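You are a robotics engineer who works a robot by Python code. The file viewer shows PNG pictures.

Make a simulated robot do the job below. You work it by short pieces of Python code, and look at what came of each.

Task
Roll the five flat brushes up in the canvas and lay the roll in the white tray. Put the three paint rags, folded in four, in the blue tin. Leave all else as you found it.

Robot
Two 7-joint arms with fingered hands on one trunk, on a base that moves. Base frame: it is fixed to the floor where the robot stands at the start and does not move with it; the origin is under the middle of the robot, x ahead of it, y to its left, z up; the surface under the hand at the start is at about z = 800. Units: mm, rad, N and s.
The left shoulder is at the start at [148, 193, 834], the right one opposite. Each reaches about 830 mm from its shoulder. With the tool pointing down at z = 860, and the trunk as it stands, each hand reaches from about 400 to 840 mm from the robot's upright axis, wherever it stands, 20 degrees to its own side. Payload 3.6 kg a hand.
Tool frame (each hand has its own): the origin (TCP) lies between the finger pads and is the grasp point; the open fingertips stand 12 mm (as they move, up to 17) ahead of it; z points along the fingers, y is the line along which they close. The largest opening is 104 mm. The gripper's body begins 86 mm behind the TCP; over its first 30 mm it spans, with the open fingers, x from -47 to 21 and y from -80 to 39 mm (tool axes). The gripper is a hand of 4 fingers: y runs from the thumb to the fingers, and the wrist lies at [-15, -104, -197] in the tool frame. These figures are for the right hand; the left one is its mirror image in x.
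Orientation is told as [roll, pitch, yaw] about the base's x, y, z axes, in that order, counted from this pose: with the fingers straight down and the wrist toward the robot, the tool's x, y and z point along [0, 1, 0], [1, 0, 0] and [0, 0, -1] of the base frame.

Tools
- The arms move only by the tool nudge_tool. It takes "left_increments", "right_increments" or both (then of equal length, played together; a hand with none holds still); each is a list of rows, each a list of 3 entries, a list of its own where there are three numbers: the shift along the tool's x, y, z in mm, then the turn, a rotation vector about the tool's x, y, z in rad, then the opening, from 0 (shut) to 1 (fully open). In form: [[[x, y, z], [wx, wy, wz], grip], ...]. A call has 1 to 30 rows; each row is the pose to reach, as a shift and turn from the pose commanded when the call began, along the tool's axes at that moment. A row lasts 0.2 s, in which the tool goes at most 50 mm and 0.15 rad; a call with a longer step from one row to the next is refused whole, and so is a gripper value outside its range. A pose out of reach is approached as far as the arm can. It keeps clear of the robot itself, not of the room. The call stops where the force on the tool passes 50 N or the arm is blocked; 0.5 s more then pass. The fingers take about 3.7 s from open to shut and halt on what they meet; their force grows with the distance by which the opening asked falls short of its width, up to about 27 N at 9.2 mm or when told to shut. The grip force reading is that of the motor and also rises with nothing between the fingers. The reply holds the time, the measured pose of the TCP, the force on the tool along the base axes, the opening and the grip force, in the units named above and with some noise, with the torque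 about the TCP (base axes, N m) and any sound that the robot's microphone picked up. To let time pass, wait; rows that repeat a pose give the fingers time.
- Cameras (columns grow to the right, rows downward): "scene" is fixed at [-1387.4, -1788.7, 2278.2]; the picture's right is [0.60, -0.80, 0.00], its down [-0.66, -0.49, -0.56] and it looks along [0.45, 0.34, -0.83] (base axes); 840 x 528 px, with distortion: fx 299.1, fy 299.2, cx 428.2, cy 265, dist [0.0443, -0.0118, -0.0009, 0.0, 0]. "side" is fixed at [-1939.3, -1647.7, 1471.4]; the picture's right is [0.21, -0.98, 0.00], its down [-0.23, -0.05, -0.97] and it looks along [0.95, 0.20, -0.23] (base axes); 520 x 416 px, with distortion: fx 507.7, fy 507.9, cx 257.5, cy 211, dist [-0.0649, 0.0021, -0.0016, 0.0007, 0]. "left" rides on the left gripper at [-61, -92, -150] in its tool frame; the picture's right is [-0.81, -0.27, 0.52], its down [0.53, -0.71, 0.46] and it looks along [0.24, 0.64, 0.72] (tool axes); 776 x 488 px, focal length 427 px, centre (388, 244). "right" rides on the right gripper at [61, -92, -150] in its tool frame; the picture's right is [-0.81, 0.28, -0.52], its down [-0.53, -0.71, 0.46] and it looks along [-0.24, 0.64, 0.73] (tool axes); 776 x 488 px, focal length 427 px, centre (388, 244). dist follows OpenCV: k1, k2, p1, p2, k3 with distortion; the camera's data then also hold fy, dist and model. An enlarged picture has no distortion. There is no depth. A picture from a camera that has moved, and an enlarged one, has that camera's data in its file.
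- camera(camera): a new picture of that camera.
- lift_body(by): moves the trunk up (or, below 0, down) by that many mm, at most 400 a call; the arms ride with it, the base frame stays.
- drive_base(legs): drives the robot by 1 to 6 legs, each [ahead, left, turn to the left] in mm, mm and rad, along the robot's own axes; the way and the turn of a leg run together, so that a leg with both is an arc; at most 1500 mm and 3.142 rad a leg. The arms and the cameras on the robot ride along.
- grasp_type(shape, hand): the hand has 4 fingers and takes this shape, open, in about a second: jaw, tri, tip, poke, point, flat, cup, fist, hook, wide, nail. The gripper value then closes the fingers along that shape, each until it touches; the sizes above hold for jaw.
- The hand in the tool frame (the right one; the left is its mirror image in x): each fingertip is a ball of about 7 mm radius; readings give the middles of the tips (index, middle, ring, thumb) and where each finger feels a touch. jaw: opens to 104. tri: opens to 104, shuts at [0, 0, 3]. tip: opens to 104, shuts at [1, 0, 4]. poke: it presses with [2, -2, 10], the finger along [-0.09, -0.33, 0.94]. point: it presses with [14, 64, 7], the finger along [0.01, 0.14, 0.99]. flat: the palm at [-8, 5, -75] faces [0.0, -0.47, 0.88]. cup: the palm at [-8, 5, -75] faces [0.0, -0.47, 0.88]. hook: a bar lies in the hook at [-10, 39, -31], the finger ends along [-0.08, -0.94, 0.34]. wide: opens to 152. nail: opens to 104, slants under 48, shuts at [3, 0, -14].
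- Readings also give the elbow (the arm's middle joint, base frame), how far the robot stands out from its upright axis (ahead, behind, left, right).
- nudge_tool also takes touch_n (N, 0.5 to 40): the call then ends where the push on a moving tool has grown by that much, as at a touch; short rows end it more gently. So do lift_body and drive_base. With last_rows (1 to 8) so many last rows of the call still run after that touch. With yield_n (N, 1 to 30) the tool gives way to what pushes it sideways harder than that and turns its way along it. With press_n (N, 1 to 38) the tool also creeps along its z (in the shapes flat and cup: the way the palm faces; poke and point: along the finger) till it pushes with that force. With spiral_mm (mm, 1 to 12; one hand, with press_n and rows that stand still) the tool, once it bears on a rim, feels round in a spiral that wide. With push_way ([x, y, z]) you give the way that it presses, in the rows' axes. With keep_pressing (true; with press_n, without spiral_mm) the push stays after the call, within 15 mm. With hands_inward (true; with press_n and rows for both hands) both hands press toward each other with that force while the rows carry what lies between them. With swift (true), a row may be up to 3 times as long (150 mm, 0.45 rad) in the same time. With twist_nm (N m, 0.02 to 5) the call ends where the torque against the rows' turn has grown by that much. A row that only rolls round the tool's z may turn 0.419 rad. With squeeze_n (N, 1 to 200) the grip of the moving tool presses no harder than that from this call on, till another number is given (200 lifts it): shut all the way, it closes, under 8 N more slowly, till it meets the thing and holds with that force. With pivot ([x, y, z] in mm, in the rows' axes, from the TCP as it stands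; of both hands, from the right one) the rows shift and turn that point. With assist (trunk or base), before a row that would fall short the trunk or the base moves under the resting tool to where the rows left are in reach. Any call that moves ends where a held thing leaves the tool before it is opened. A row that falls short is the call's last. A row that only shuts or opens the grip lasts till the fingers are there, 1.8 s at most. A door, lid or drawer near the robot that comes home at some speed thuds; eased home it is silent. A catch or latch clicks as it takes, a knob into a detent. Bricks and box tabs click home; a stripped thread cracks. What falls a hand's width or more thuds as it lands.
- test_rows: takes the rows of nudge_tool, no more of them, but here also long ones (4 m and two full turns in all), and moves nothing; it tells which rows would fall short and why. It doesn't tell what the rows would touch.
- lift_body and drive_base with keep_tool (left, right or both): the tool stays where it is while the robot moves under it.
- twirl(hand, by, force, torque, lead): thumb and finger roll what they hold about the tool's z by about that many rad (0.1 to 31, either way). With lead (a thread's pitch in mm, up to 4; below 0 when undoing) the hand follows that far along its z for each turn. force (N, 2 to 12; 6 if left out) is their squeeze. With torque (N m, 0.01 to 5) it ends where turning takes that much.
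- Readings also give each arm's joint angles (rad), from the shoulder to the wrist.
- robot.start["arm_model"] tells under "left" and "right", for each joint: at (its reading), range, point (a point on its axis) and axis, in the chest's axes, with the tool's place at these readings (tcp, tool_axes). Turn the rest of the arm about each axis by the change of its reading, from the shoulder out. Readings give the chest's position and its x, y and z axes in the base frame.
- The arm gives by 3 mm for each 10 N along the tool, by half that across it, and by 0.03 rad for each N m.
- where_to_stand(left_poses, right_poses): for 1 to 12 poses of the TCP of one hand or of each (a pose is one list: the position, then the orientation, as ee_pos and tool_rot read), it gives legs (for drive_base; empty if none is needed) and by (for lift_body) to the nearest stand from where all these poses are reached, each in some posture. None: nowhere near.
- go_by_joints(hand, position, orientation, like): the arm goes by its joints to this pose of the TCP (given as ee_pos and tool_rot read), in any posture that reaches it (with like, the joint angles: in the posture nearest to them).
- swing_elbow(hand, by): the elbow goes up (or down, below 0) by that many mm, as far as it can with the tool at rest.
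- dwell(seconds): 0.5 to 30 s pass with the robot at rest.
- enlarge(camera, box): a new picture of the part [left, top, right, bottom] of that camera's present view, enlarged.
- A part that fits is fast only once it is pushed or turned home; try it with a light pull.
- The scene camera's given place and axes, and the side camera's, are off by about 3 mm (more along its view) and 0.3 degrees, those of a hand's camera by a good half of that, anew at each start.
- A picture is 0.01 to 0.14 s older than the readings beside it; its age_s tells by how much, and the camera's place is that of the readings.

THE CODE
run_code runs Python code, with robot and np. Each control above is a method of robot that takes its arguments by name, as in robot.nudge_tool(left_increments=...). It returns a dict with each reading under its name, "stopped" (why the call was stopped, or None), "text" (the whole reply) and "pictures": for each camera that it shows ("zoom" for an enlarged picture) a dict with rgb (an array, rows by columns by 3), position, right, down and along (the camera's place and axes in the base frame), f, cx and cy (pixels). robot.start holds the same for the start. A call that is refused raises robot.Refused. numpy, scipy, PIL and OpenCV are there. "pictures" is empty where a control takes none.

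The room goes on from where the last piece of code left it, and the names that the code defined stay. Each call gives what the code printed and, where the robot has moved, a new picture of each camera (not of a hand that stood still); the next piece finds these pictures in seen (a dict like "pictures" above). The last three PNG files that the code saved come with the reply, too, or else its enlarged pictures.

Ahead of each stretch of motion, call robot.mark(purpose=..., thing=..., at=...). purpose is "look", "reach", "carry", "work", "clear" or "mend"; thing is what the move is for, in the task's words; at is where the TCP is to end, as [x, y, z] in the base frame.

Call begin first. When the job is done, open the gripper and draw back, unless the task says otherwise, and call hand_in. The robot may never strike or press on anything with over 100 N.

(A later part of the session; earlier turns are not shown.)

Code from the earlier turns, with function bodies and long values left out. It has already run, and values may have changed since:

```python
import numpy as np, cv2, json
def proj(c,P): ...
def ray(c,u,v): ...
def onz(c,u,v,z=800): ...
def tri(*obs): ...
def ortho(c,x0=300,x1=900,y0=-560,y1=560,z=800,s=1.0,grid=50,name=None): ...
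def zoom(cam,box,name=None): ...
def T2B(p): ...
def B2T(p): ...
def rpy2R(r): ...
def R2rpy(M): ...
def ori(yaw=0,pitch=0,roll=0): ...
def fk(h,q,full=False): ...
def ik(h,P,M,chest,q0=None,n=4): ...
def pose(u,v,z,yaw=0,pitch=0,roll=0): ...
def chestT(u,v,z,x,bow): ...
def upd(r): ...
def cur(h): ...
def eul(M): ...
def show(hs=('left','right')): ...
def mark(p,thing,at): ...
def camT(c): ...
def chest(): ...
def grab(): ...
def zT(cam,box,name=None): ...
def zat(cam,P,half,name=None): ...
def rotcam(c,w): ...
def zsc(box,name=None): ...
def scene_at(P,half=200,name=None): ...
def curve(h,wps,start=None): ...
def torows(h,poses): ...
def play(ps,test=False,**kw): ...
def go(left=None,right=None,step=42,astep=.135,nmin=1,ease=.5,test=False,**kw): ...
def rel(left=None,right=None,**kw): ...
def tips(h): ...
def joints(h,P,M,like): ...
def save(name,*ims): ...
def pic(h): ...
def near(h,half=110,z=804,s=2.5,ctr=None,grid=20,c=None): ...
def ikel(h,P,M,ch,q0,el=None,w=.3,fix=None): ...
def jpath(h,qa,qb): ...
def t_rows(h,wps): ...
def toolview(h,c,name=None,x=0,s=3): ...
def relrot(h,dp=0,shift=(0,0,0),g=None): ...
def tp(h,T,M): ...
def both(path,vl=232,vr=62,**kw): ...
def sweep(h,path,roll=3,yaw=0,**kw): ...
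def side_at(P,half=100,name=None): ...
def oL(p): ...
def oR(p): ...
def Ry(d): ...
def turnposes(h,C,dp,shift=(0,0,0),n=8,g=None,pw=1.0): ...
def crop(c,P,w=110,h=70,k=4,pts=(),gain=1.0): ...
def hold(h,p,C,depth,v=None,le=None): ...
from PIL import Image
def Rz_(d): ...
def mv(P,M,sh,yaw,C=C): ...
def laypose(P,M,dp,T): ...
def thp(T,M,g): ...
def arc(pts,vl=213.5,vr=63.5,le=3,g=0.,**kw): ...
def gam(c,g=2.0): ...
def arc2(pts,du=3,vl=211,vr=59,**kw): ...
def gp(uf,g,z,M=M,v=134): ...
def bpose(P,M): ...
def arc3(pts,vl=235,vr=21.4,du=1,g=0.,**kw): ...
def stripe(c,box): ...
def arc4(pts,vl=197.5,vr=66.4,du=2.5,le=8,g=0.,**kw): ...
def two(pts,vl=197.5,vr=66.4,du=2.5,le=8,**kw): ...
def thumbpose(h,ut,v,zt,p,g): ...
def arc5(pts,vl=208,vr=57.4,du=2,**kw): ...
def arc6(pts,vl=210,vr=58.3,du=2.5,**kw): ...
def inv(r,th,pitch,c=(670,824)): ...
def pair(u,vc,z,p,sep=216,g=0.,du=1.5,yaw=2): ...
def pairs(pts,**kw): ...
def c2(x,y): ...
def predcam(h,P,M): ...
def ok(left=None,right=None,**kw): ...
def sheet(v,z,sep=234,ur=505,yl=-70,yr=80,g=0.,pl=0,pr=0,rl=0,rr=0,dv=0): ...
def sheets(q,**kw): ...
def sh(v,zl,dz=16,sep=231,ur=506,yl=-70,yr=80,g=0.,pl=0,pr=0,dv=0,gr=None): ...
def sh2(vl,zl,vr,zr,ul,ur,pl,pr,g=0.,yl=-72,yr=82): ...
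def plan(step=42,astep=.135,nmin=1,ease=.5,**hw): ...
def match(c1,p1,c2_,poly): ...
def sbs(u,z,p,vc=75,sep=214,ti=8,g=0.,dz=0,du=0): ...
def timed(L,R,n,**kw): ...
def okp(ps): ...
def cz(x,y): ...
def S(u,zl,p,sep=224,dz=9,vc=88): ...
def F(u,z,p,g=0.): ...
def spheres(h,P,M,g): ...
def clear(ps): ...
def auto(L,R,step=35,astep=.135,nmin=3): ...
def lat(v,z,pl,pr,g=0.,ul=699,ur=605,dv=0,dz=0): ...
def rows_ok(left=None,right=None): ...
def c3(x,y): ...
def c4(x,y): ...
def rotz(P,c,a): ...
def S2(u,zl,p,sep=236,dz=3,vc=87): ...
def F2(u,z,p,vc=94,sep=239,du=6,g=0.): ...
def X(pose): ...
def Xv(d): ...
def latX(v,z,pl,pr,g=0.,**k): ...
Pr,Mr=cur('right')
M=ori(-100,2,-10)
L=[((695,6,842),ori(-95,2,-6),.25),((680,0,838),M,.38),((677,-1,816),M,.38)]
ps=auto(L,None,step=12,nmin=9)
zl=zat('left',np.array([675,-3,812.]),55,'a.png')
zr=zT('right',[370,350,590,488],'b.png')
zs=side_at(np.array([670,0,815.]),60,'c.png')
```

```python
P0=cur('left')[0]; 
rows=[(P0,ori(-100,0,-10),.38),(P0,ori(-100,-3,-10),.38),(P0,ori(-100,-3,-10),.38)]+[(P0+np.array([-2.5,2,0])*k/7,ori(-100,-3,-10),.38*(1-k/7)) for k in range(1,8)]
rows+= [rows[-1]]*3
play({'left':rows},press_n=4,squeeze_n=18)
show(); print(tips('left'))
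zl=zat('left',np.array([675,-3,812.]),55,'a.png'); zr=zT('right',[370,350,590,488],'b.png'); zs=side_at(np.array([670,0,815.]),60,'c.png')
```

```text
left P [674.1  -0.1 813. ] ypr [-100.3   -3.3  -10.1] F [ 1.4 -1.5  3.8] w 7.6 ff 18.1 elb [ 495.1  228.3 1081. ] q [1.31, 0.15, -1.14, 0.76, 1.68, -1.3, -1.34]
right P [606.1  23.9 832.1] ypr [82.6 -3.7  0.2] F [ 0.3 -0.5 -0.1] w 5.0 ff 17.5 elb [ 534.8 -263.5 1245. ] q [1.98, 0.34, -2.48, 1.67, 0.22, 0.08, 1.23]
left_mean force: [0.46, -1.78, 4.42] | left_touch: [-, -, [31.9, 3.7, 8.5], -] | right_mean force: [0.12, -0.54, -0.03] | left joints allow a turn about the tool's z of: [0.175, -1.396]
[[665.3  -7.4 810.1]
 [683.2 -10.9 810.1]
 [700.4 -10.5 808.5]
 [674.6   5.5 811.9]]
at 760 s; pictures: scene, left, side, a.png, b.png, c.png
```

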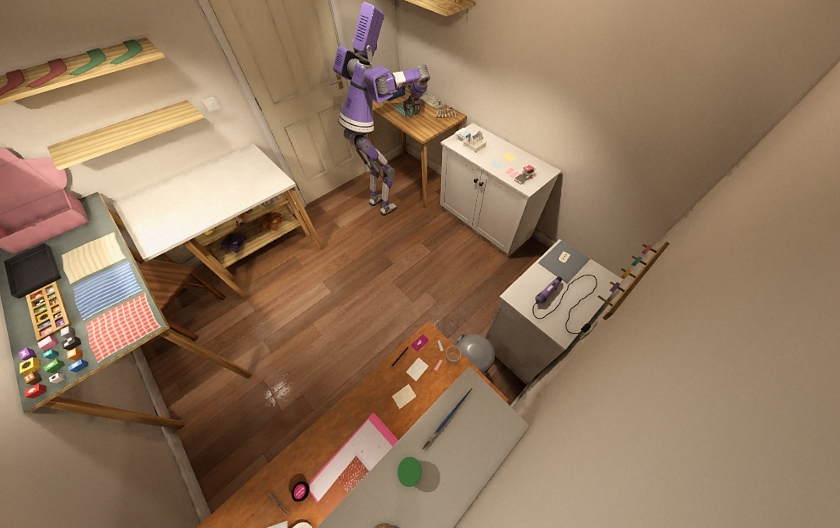

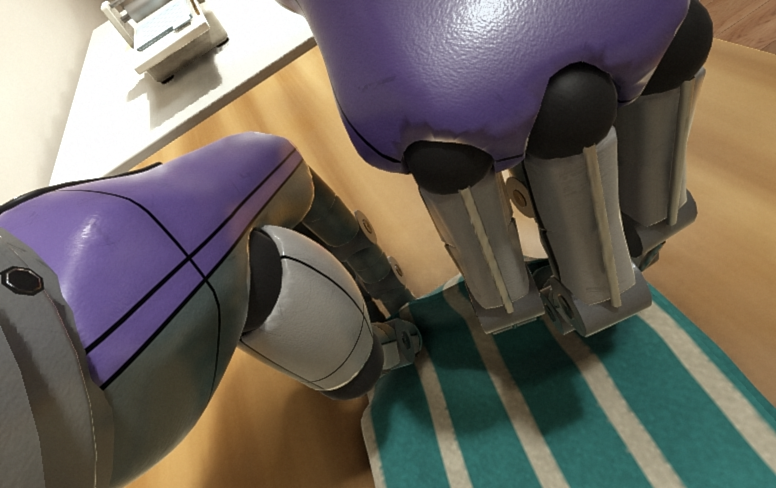

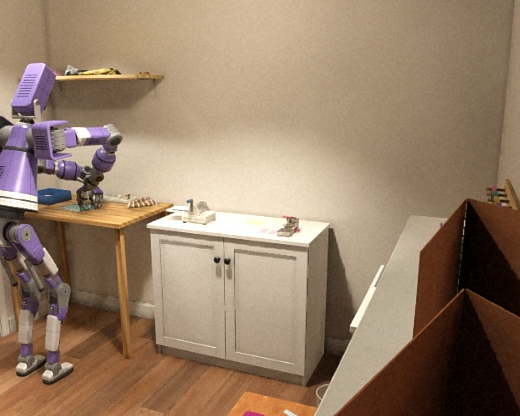

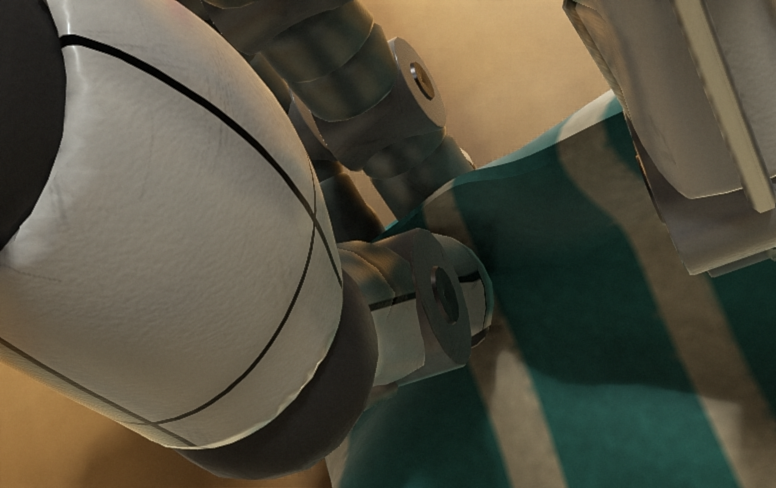

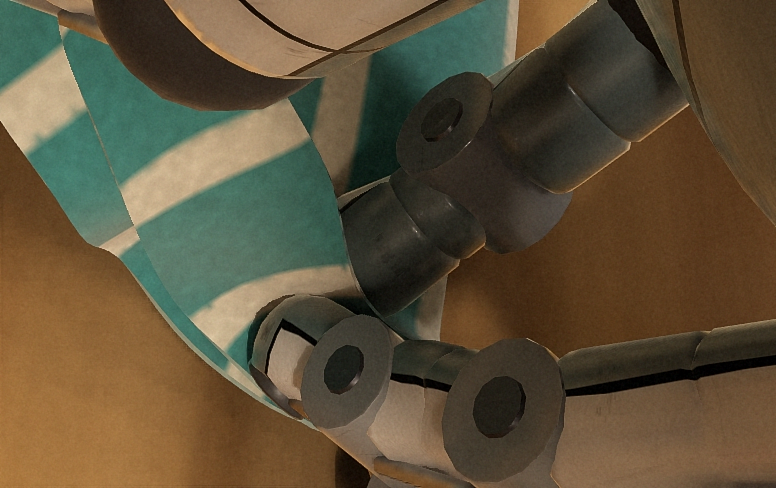

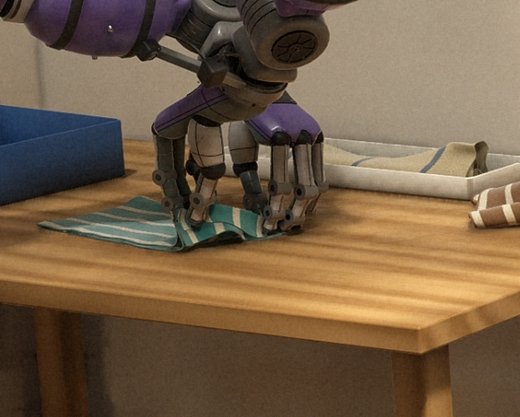

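```python
def latX(v,z,pl,pr,g=0.,ul=681,ur=603.5,rl=-13,dv=0,dz=0):
    return X((np.array([ul,v+dv,z+dz],float),ori(-90,pl,rl),g)),X((np.array([ur,v,z],float),ori(87,pr,0),g))
q=[latX(22,838,-2,-4,ul=676,dv=-9,dz=-8,rl=-12),latX(36,858,-1,-3,ul=679,dv=-2,dz=-2),latX(60,882,-2,1),latX(92,902,-6,6)]
ps=auto([a for a,b in q],[b for a,b in q],step=14); print(okp(ps),clear(ps))
q2=[latX(134,866,-14,14),latX(170,831,-20,20),latX(180,823,-22,22)]
print([clear({'left':[a],'right':[b]}) for a,b in q2], ok([a for a,b in q+q2],[b for a,b in q+q2]))
```

```text
True [18. 18. 18. 20. 22. 24. 26. 27. 27. 28. 28. 27. 27.]
left hand would fall short: row 8, 9 (row 8: the arm is stretched; short by 12.0 mm and 0.017 rad; the last pose is in reach with the trunk moved by -100.0 mm; with assist the robot looks for a place from which the rows are in reach)
[array([27.]), array([27.]), array([26.])] False
at 760 s; pictures: scene, side
```

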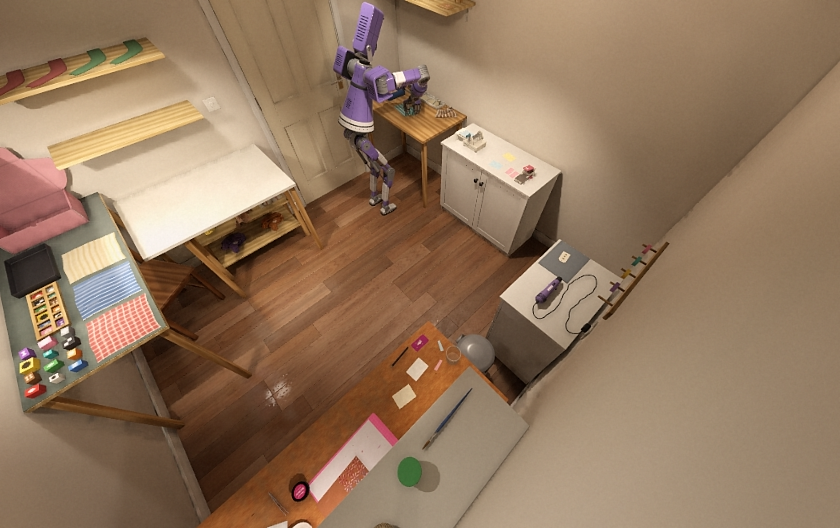

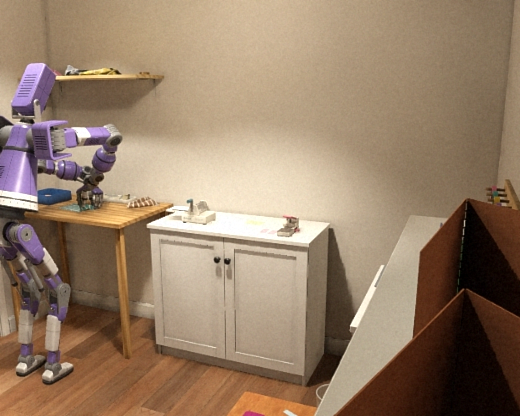

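```python
def latX(v,z,pl,pr,g=0.,ul=681,ur=603.5,rl=-13,yl=-90,rr=0,dv=0,dz=0):
    return X((np.array([ul,v+dv,z+dz],float),ori(yl,pl,rl),g)),X((np.array([ur,v,z],float),ori(87,pr,rr),g))
for rl,yl,rr in [(-8,-86,0),(-6,-84,-5),(-4,-84,-8),(-8,-80,-4)]:
    k=dict(rl=rl,yl=yl,rr=rr)
    q2=[latX(134,866,-14,14,**k),latX(170,831,-20,20,**k),latX(180,823,-22,22,**k),latX(222,855,-22,22,.16,**k)]
    print(k,[clear({'left':[a],'right':[b]})[0] for a,b in q2], ok([a for a,b in q+q2],[b for a,b in q+q2]))
```

```text
{'rl': -8, 'yl': -86, 'rr': 0} [np.float64(17.0), np.float64(16.0), np.float64(15.0), np.float64(15.0)] True
{'rl': -6, 'yl': -84, 'rr': -5} [np.float64(17.0), np.float64(16.0), np.float64(16.0), np.float64(15.0)] True
{'rl': -4, 'yl': -84, 'rr': -8} [np.float64(17.0), np.float64(17.0), np.float64(16.0), np.float64(15.0)] True
{'rl': -8, 'yl': -80, 'rr': -4} [np.float64(15.0), np.float64(14.0), np.float64(13.0), np.float64(12.0)] True
at 760 s; pictures: scene, side
```

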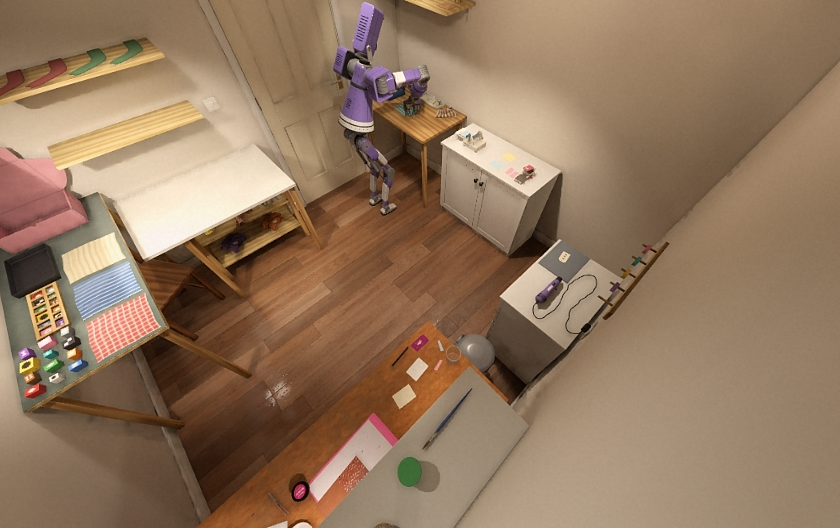

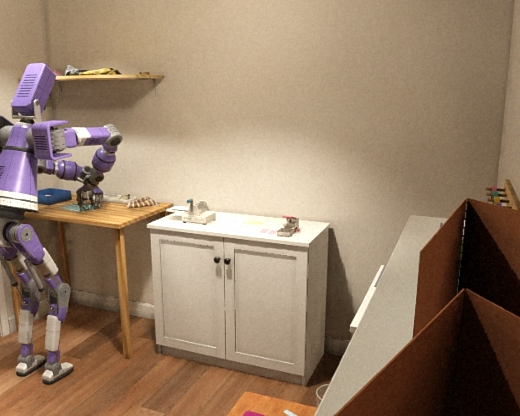

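```python
K=dict(rl=-8,yl=-87,rr=-3)
q=[latX(22,838,-2,-4,ul=676,dv=-9,dz=-8,rl=-11,yl=-93),latX(36,858,-1,-3,ul=679,dv=-2,dz=-2,rl=-10,rr=-1),latX(60,882,-2,1,rl=-9,yl=-88,rr=-2),latX(92,902,-6,6,**K)]
ps=auto([a for a,b in q],[b for a,b in q],step=14); print(okp(ps),clear(ps))
mark('work','teal paint rag',q[-1][1][0]); play(ps)
show()
cR=pic('right'); cL=pic('left')
save('a.png',ortho(cL,550,790,-90,270,z=804,s=2),ortho(cR,550,790,-90,270,z=804,s=2))
zs=side_at(np.array([660,110,840.]),110,'c.png')
```

```text
True [19. 19. 20. 20. 21. 22. 23. 23. 23. 23. 22. 22. 21.]
left P [689.3  94.2 901.6] ypr [-91.6  -5.7  -7.9] F [ 0.3 -0.5 -0.6] w 3.9 ff 8.5 elb [ 472.9  339.1 1099.9] q [1.31, 0.51, -1.01, 1.19, 1.73, -1.34, -1.12]
right P [612.7  99.7 902.3] ypr [82.5  6.3 -3.1] F [-0.   0.1  0.1] w 4.9 ff 18.4 elb [ 530.7 -140.3 1340.9] q [2.29, -0.07, -2.56, 1.68, -0.39, 0.08, 2.3]
left joints allow a turn about the tool's z of: [0.873, -1.222] | right joints allow a turn about the tool's z of: [0.0, -1.571]
at 763 s; pictures: scene, right, left, side, a.png, c.png
```

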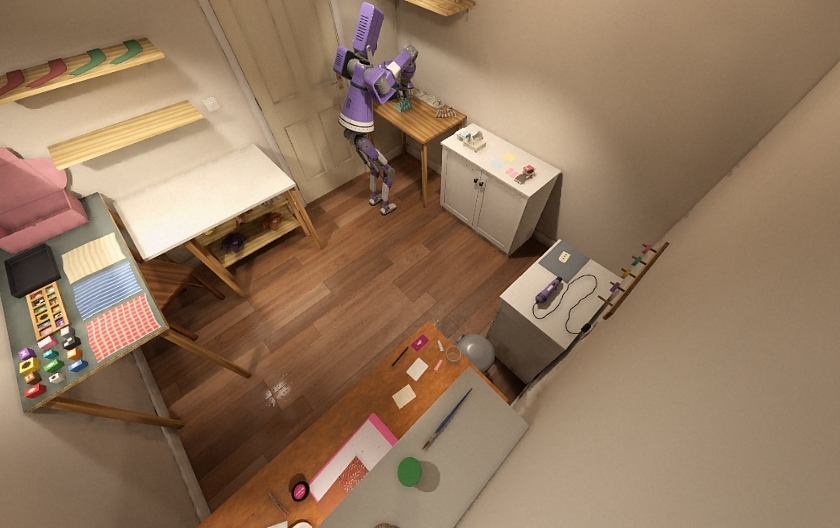

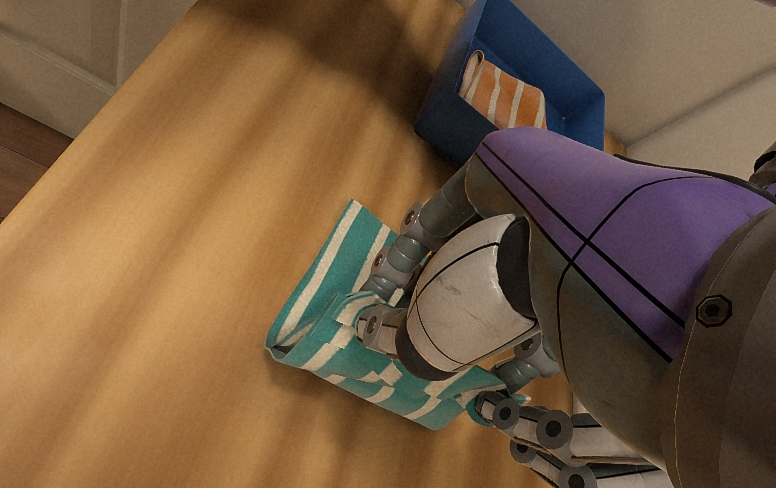

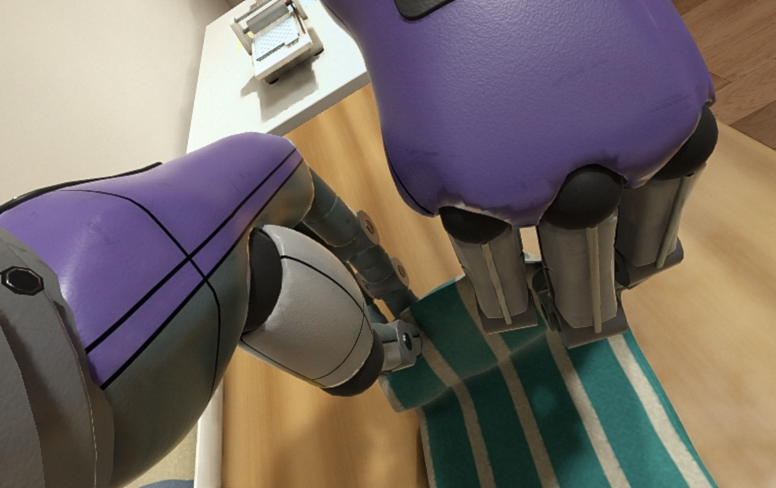

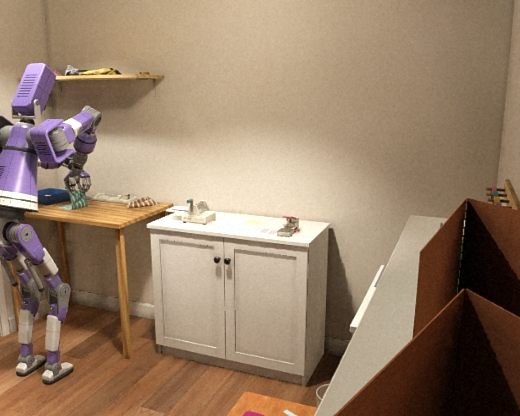

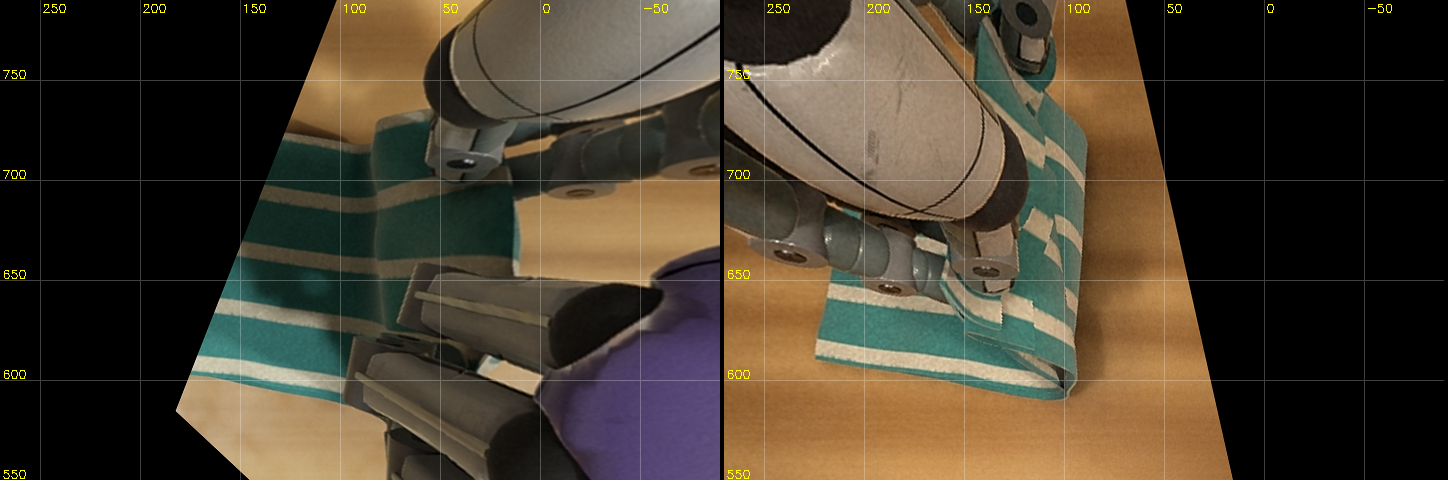

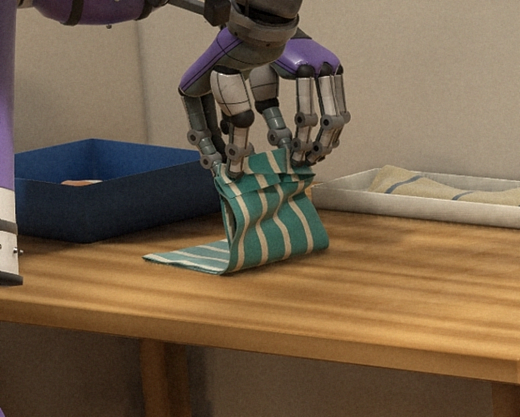

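```python
XF=dict(c=np.array([631.9,-35.4]),a=-9)
for K in [dict(rl=-7,yl=-83,rr=-5,ul=684,ur=606),dict(rl=-5,yl=-82,rr=-7,ul=684,ur=606)]:
    q2=[latX(134,868,-14,14,**K),latX(170,833,-20,20,**K),latX(181,823,-22,22,**K)]
    q3=[latX(222,855,-22,22,.16,**K)]
    print(K,[clear({'left':[a],'right':[b]})[0] for a,b in q2+q3], ok([a for a,b in q2+q3],[b for a,b in q2+q3]),q2[-1][0][0],q2[-1][1][0])
```

```text
left hand would fall short: row 5, 6 (row 5: the arm is stretched; short by 24.0 mm and 0.0 rad; the last pose is in reach with the trunk moved by -100.0 mm; with assist the robot looks for a place from which the rows are in reach)
{'rl': -7, 'yl': -83, 'rr': -5, 'ul': 684, 'ur': 606} [np.float64(18.0), np.float64(17.0), np.float64(17.0), np.float64(16.0)] False [701.6 174.3 823. ] [624.5 186.5 823. ]
right hand would fall short: row 2 (row 2: joint 3, 7 at its end (1 is at the shoulder); short by 21.0 mm and 0.07 rad; the last pose is in reach with the trunk moved by -200.0 mm; with assist the robot looks for a place from which the rows are in reach)
{'rl': -5, 'yl': -82, 'rr': -7, 'ul': 684, 'ur': 606} [np.float64(16.0), np.float64(15.0), np.float64(15.0), np.float64(14.0)] False [701.6 174.3 823. ] [624.5 186.5 823. ]
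at 763 s; pictures: scene, side
```

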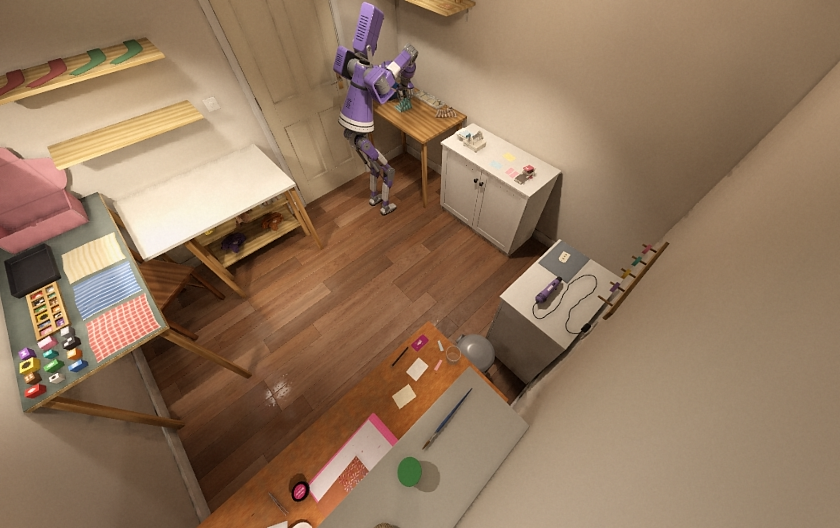

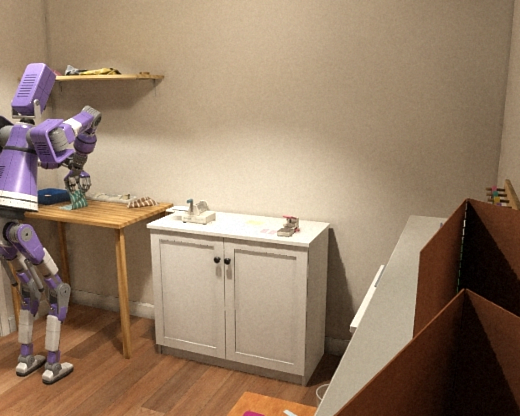

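```python
def latY(v,z,pl,pr,g=0.,ul=684,ur=606,rl=-6,yl=-82,rr=0,yr=87,dv=0,dz=0):
    return X((np.array([ul,v+dv,z+dz],float),ori(yl,pl,rl),g)),X((np.array([ur,v,z],float),ori(yr,pr,rr),g))
import io,contextlib
res=[]
for rl,yl,rr,yr,pe in [(-6,-80,-2,92,18),(-6,-78,-3,94,18),(-5,-80,-3,92,20),(-7,-80,0,92,16),(-7,-78,-2,96,16),(-6,-82,-3,90,16)]:
    K=dict(rl=rl,yl=yl,rr=rr,yr=yr)
    q2=[latY(134,868,-pe*.65,pe*.65,**K),latY(170,833,-pe*.92,pe*.92,**K),latY(181,823,-pe,pe,**K),latY(210,830,-pe,pe,.16,**K),latY(222,855,-pe,pe,.16,**K)]
    ps=auto([a for a,b in q2],[b for a,b in q2],step=16)
    print(K,pe,clear(ps).min(),okp(ps))
```

```text
{'rl': -6, 'yl': -80, 'rr': -2, 'yr': 92} 18 14.0 True
{'rl': -6, 'yl': -78, 'rr': -3, 'yr': 94} 18 14.0 True
{'rl': -5, 'yl': -80, 'rr': -3, 'yr': 92} 20 13.0 True
{'rl': -7, 'yl': -80, 'rr': 0, 'yr': 92} 16 13.0 True
{'rl': -7, 'yl': -78, 'rr': -2, 'yr': 96} 16 16.0 True
{'rl': -6, 'yl': -82, 'rr': -3, 'yr': 90} 16 15.0 True
at 763 s; pictures: scene, side
```

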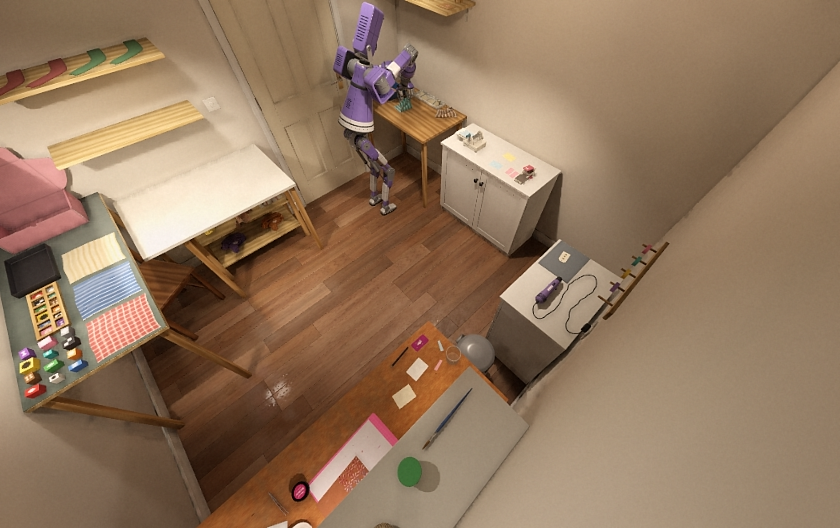

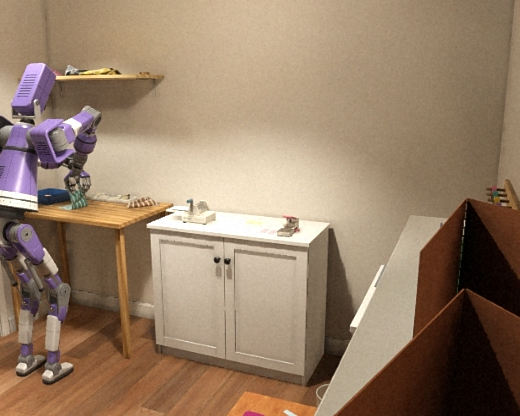

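```python
K=dict(rl=-6,yl=-80,rr=-3,yr=93); pe=18
q2=[latY(134,868,-pe*.65,pe*.65,**K),latY(170,833,-pe*.92,pe*.92,**K),latY(181,823,-pe,pe,**K)]
ps=auto([a for a,b in q2],[b for a,b in q2],step=14); print(clear(ps).min())
if okp(ps):
    mark('work','teal paint rag',q2[-1][1][0]); play(ps)
show()
cR=pic('right'); cL=pic('left')
save('a.png',ortho(cL,550,790,30,290,z=806,s=2.5),ortho(cR,550,790,30,290,z=806,s=2.5))
zs=side_at(np.array([660,160,820.]),80,'c.png')
```

```text
15.0
left P [701.1 174.  822.6] ypr [-88.9 -18.   -6.4] F [ 0.2 -0.7 -0.3] w 3.8 ff 7.8 elb [ 463.9  327.3 1078. ] q [1.22, 0.47, -0.89, 0.65, 1.94, -1.42, -1.71]
right P [625.  186.6 823. ] ypr [83.8 17.5 -2.9] F [0.9 0.3 0. ] w 4.8 ff 17.9 elb [ 520.9  -58.7 1219. ] q [1.88, -0.33, -2.4, 1.04, -1.01, 0.53, 2.8]
left joints allow a turn about the tool's z of: [0.175, -1.047] | right joints allow a turn about the tool's z of: [0.0, -0.524]
at 767 s; pictures: scene, right, left, side, a.png, c.png
```

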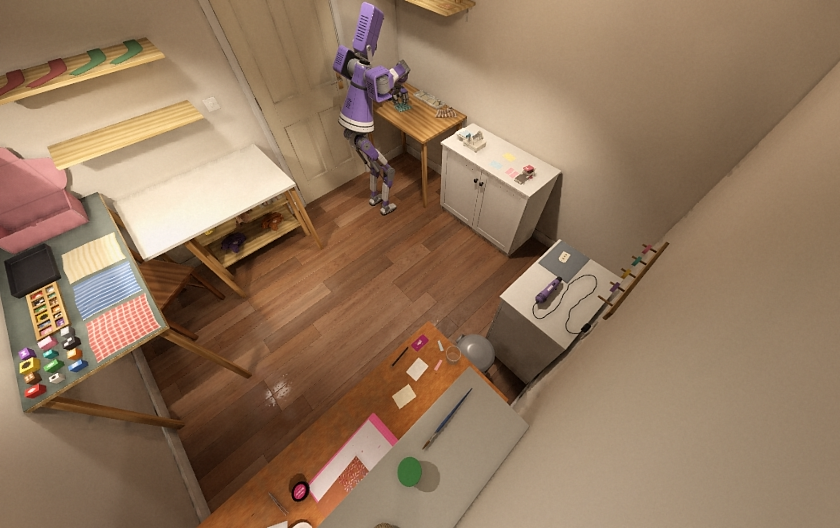

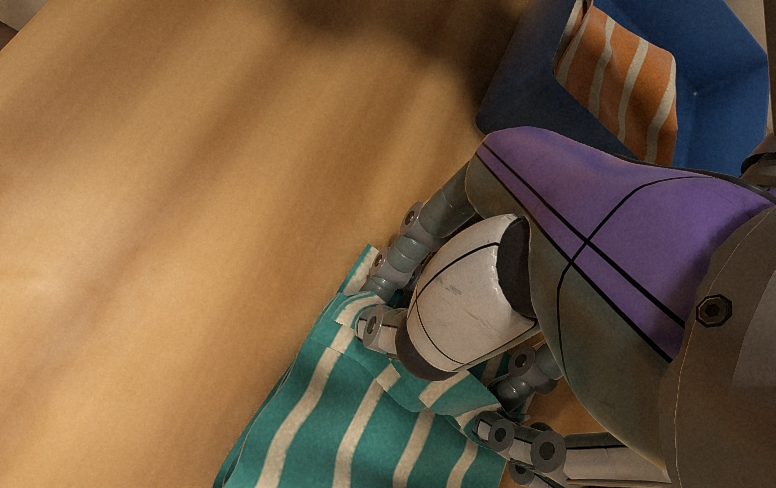

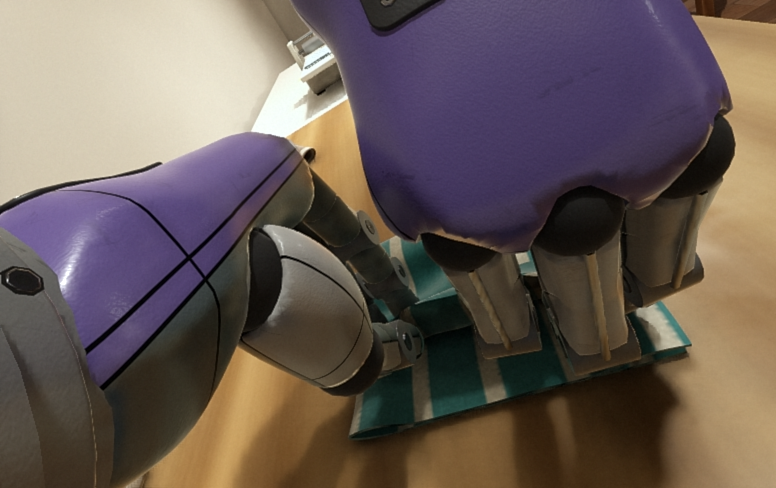

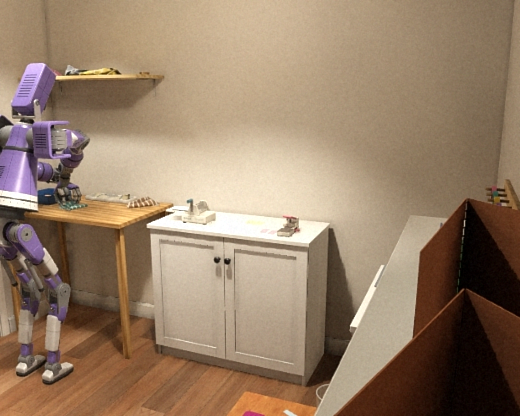

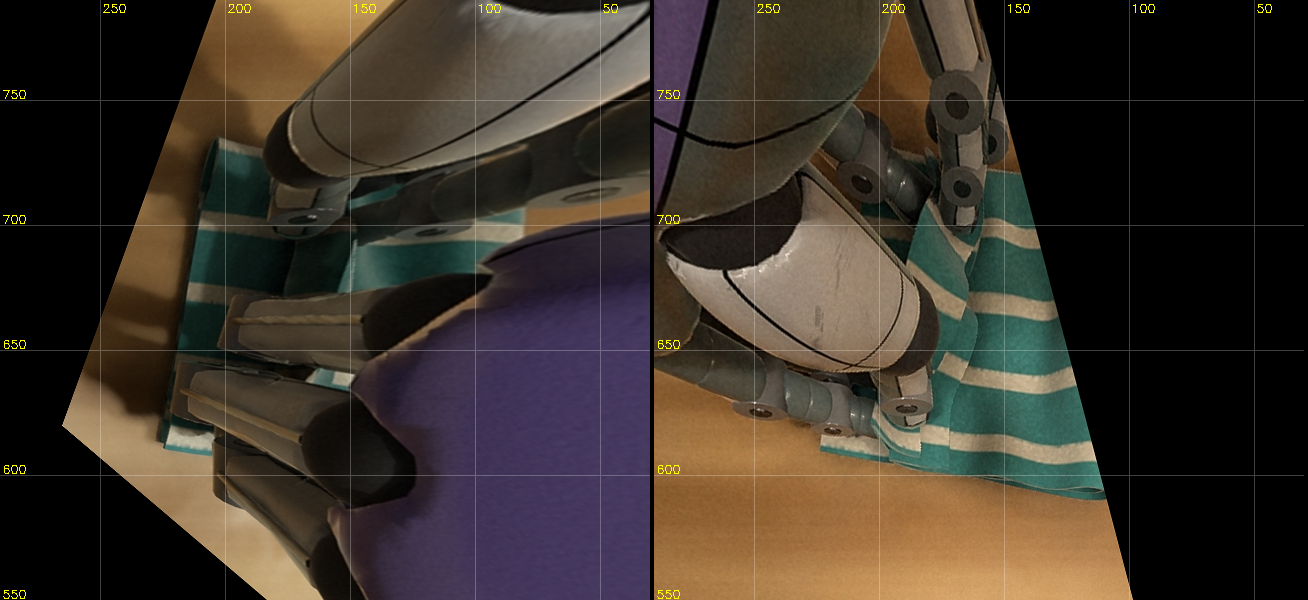

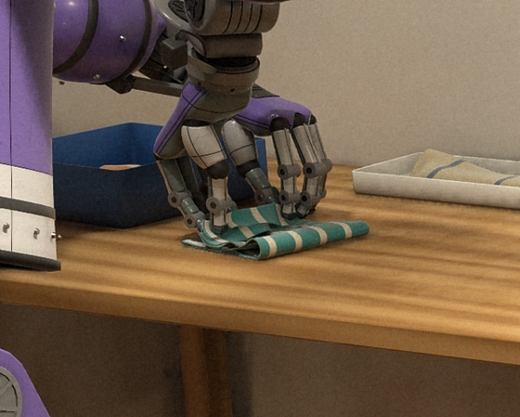

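```python
rows=[(Xv(d),g) for d,g in [((0,3,1),.08),((0,6,3),.16),((0,16,4),.16),((0,28,7),.16),((0,38,14),.16),((0,42,32),.16)]]
print(rows_ok(rows,rows))
mark('clear','teal paint rag',cur('right')[0]+rows[-1][0]); rel(left=rows,right=rows)
show()
cR=pic('right'); cL=pic('left')
save('a.png',ortho(cL,550,790,30,290,z=806,s=2.5),ortho(cR,550,790,30,290,z=806,s=2.5))
zs=side_at(np.array([660,160,820.]),80,'c.png')
```

```text
True
left P [707.  215.8 853.9] ypr [-88.8 -17.9  -6.4] F [ 0.6 -0.6 -0.1] w 17.5 ff 0.0 elb [ 466.8  345.1 1096. ] q [1.27, 0.53, -0.88, 0.63, 1.95, -1.51, -1.72]
right P [631.  227.8 854.2] ypr [83.9 17.6 -2.9] F [ 0.2  0.7 -0.2] w 16.8 ff 0.2 elb [ 511.4  -45.2 1197. ] q [1.78, -0.36, -2.13, 0.86, -1.26, 0.77, 2.81]
left joints allow a turn about the tool's z of: [0.175, -1.222] | right joints allow a turn about the tool's z of: [0.0, -0.175]
at 769 s; pictures: scene, right, left, side, a.png, c.png
```

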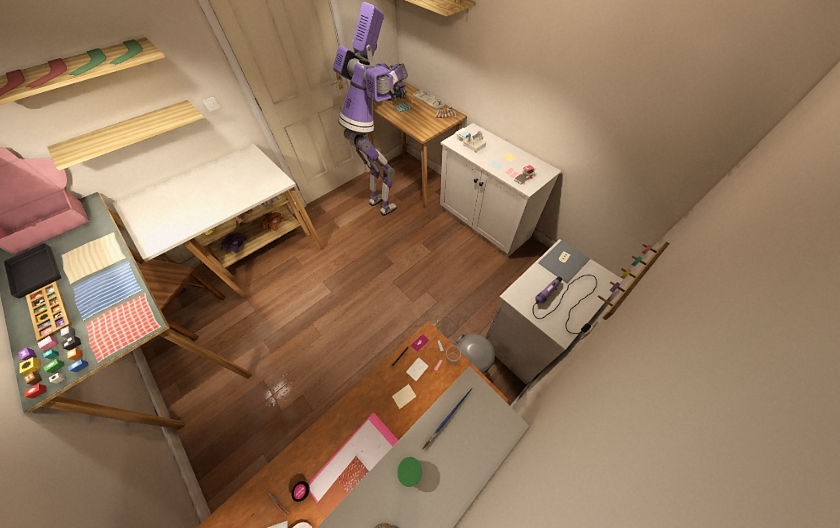

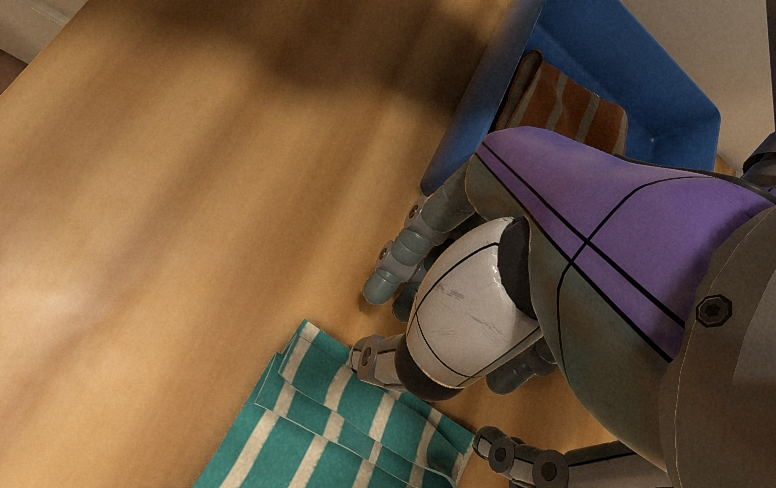

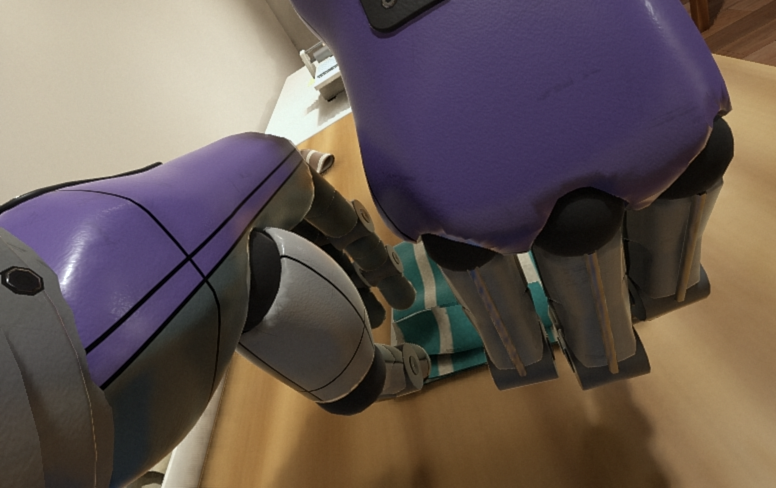

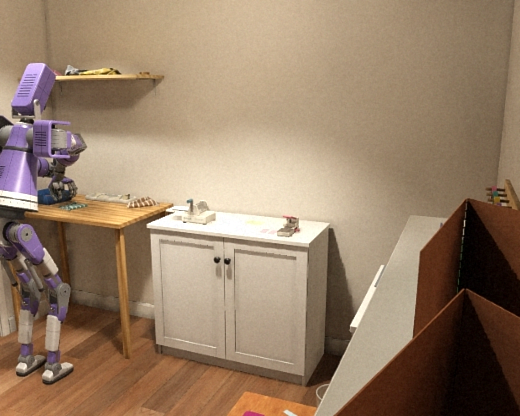

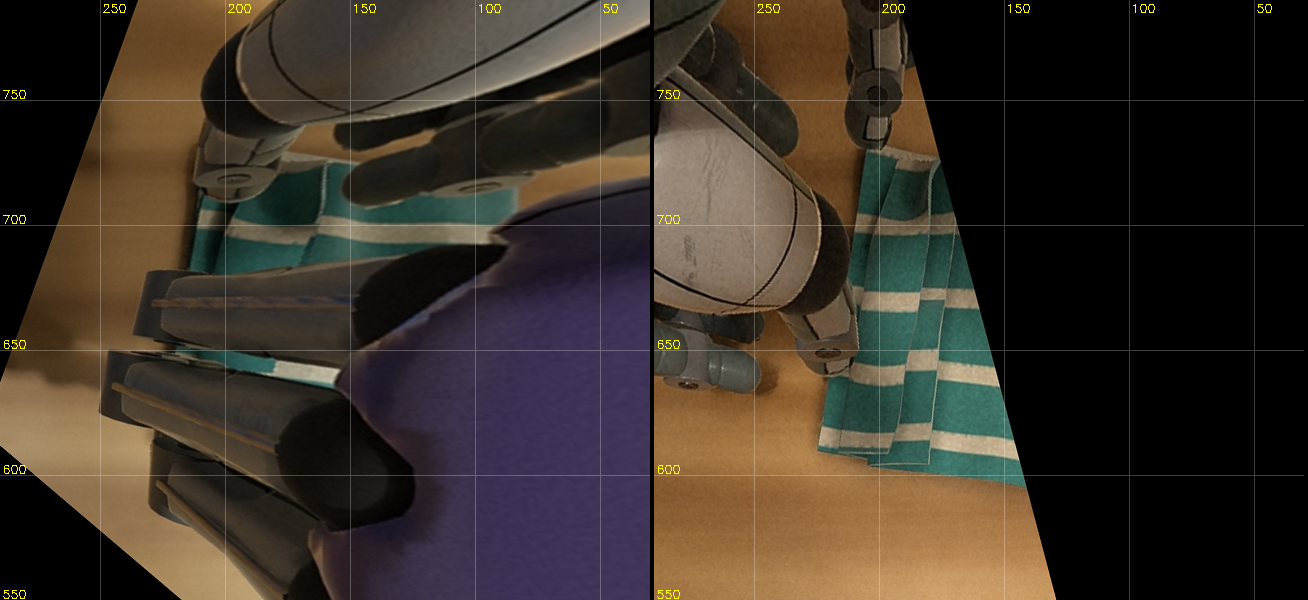

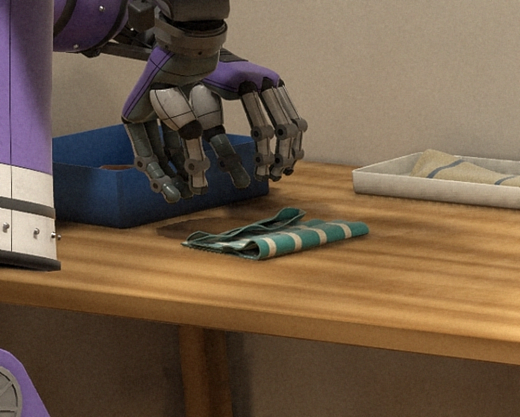

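```python
zr=zT('right',[230,315,505,488],'a.png'); zl=zat('left',np.array([690,185,812.]),50,'b.png'); zs=side_at(np.array([660,180,815.]),40)
Image.fromarray(zs['rgb'][150:280,150:390]).resize((1200,650),Image.BICUBIC).save('c.png')
```

```text
at 769 s; pictures: a.png, b.png, c.png
```

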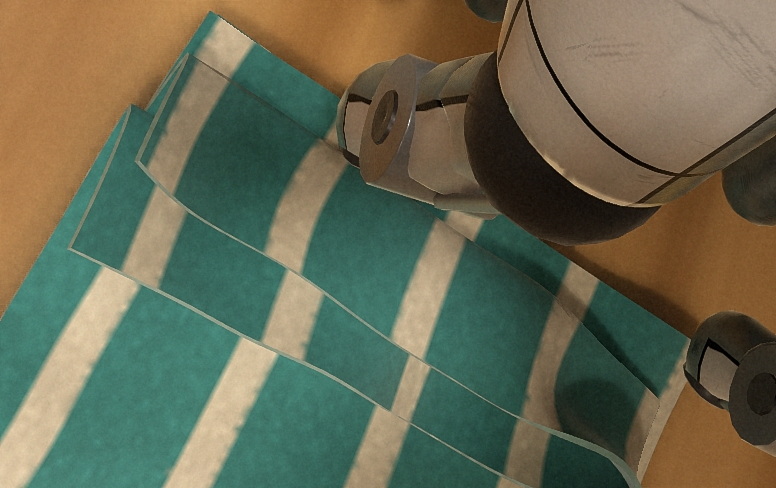

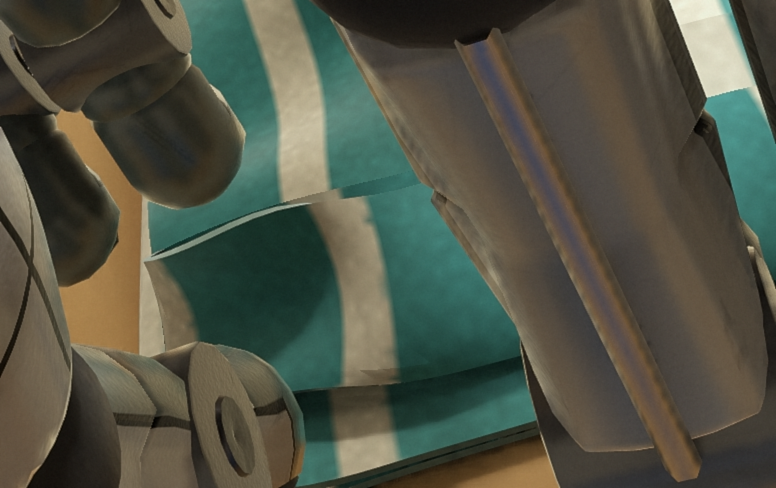

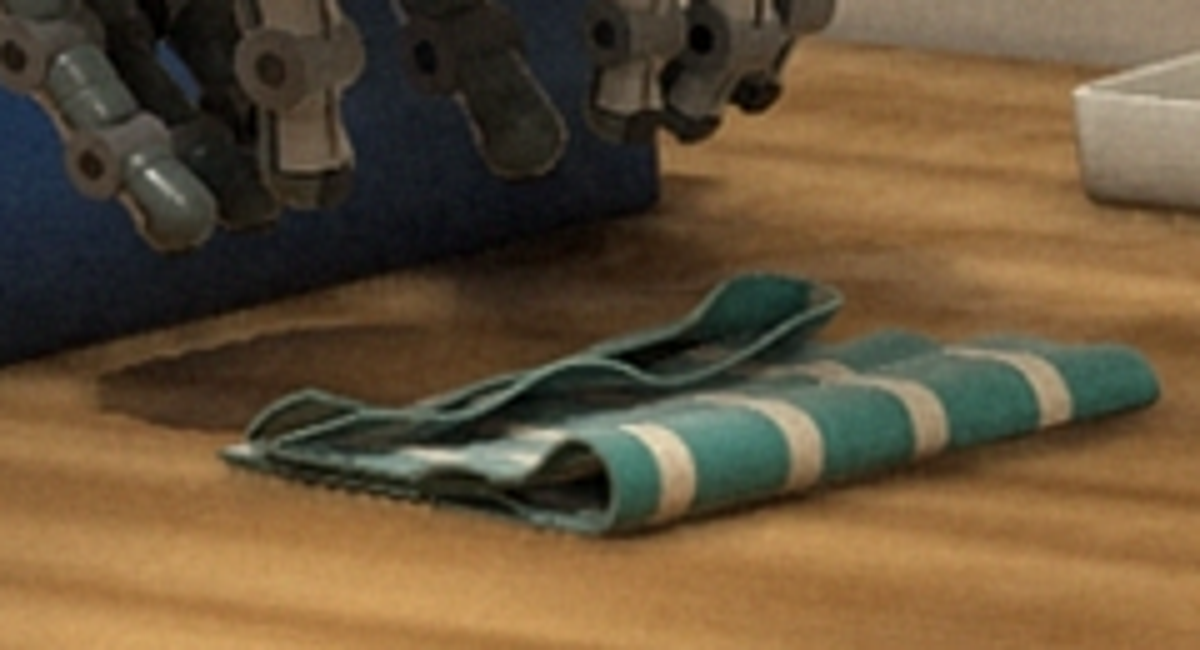

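```python
print(tri((zr,70,249),(zs,221,232)),tri((zr,137,162),(zs,211,228.4)))
print(tri((zr,552,431),(zl,312,203)),tri((zr,520,418),(zl,365,197)),tri((zr,497,473),(zl,340,188)))
sidepoly=[(150+x/5,150+y/5) for x,y in [(355,410),(440,412),(500,395),(550,363),(600,360),(660,382),(700,380),(780,335),(838,300)]]
for p in [(135,281),(250,341),(320,372),(390,408),(450,445),(497,473)]: print(match(zr,p,zs,sidepoly))
print('fold',[tri((zs,150+x/5,150+y/5),(zs,150+x/5+.01,150+y/5))[0] if 0 else onz(zs,150+x/5,150+y/5,802).round() for x,y in [(595,532),(1150,405),(222,457)]])
```

```text
(array([602.7, 180.2, 817.5]), [np.float64(0.5648411950867916), np.float64(0.5648411950868741)]) (array([606.4, 195.6, 819. ]), [np.float64(0.5280419267016074), np.float64(0.5280419267014435)])
(array([695.7, 180.3, 819.8]), [np.float64(0.5415343553852349), np.float64(0.5415343553852003)]) (array([689.8, 180.4, 817.2]), [np.float64(0.11755488030721033), np.float64(0.1175548803070575)]) (array([693.4, 170. , 810.6]), [np.float64(0.6907939475520569), np.float64(0.6907939475519057)])
(array([614.6, 179.4, 815. ]), np.float64(0.1))
(array([637.5, 176.8, 813.5]), np.float64(0.1))
(array([649.9, 176.3, 816.8]), np.float64(0.0))
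(array([666.2, 174.5, 813.5]), np.float64(0.0))
(array([683.6, 171.6, 807.1]), np.float64(0.0))
(array([693.5, 170.2, 809.1]), np.float64(0.1))
fold [array([592., 113., 802.]), array([717.,  89., 802.]), array([615., 225., 802.])]
at 769 s; pictures: none, as the robot has not moved
```

```python
zc=scene_at(np.array([850,-190,815.]),120); zs=side_at(np.array([850,-190,815.]),110,'b.png')
uv=proj(zc,np.array([850,-190,815.]))[0]; x,y=int(uv[0]),int(uv[1])
Image.fromarray(zc['rgb'][y-90:y+90,x-140:x+140]).resize((1120,720),Image.BICUBIC).save('a.png'); print(x,y)
```

```text
421 260
at 769 s; pictures: b.png, a.png
```

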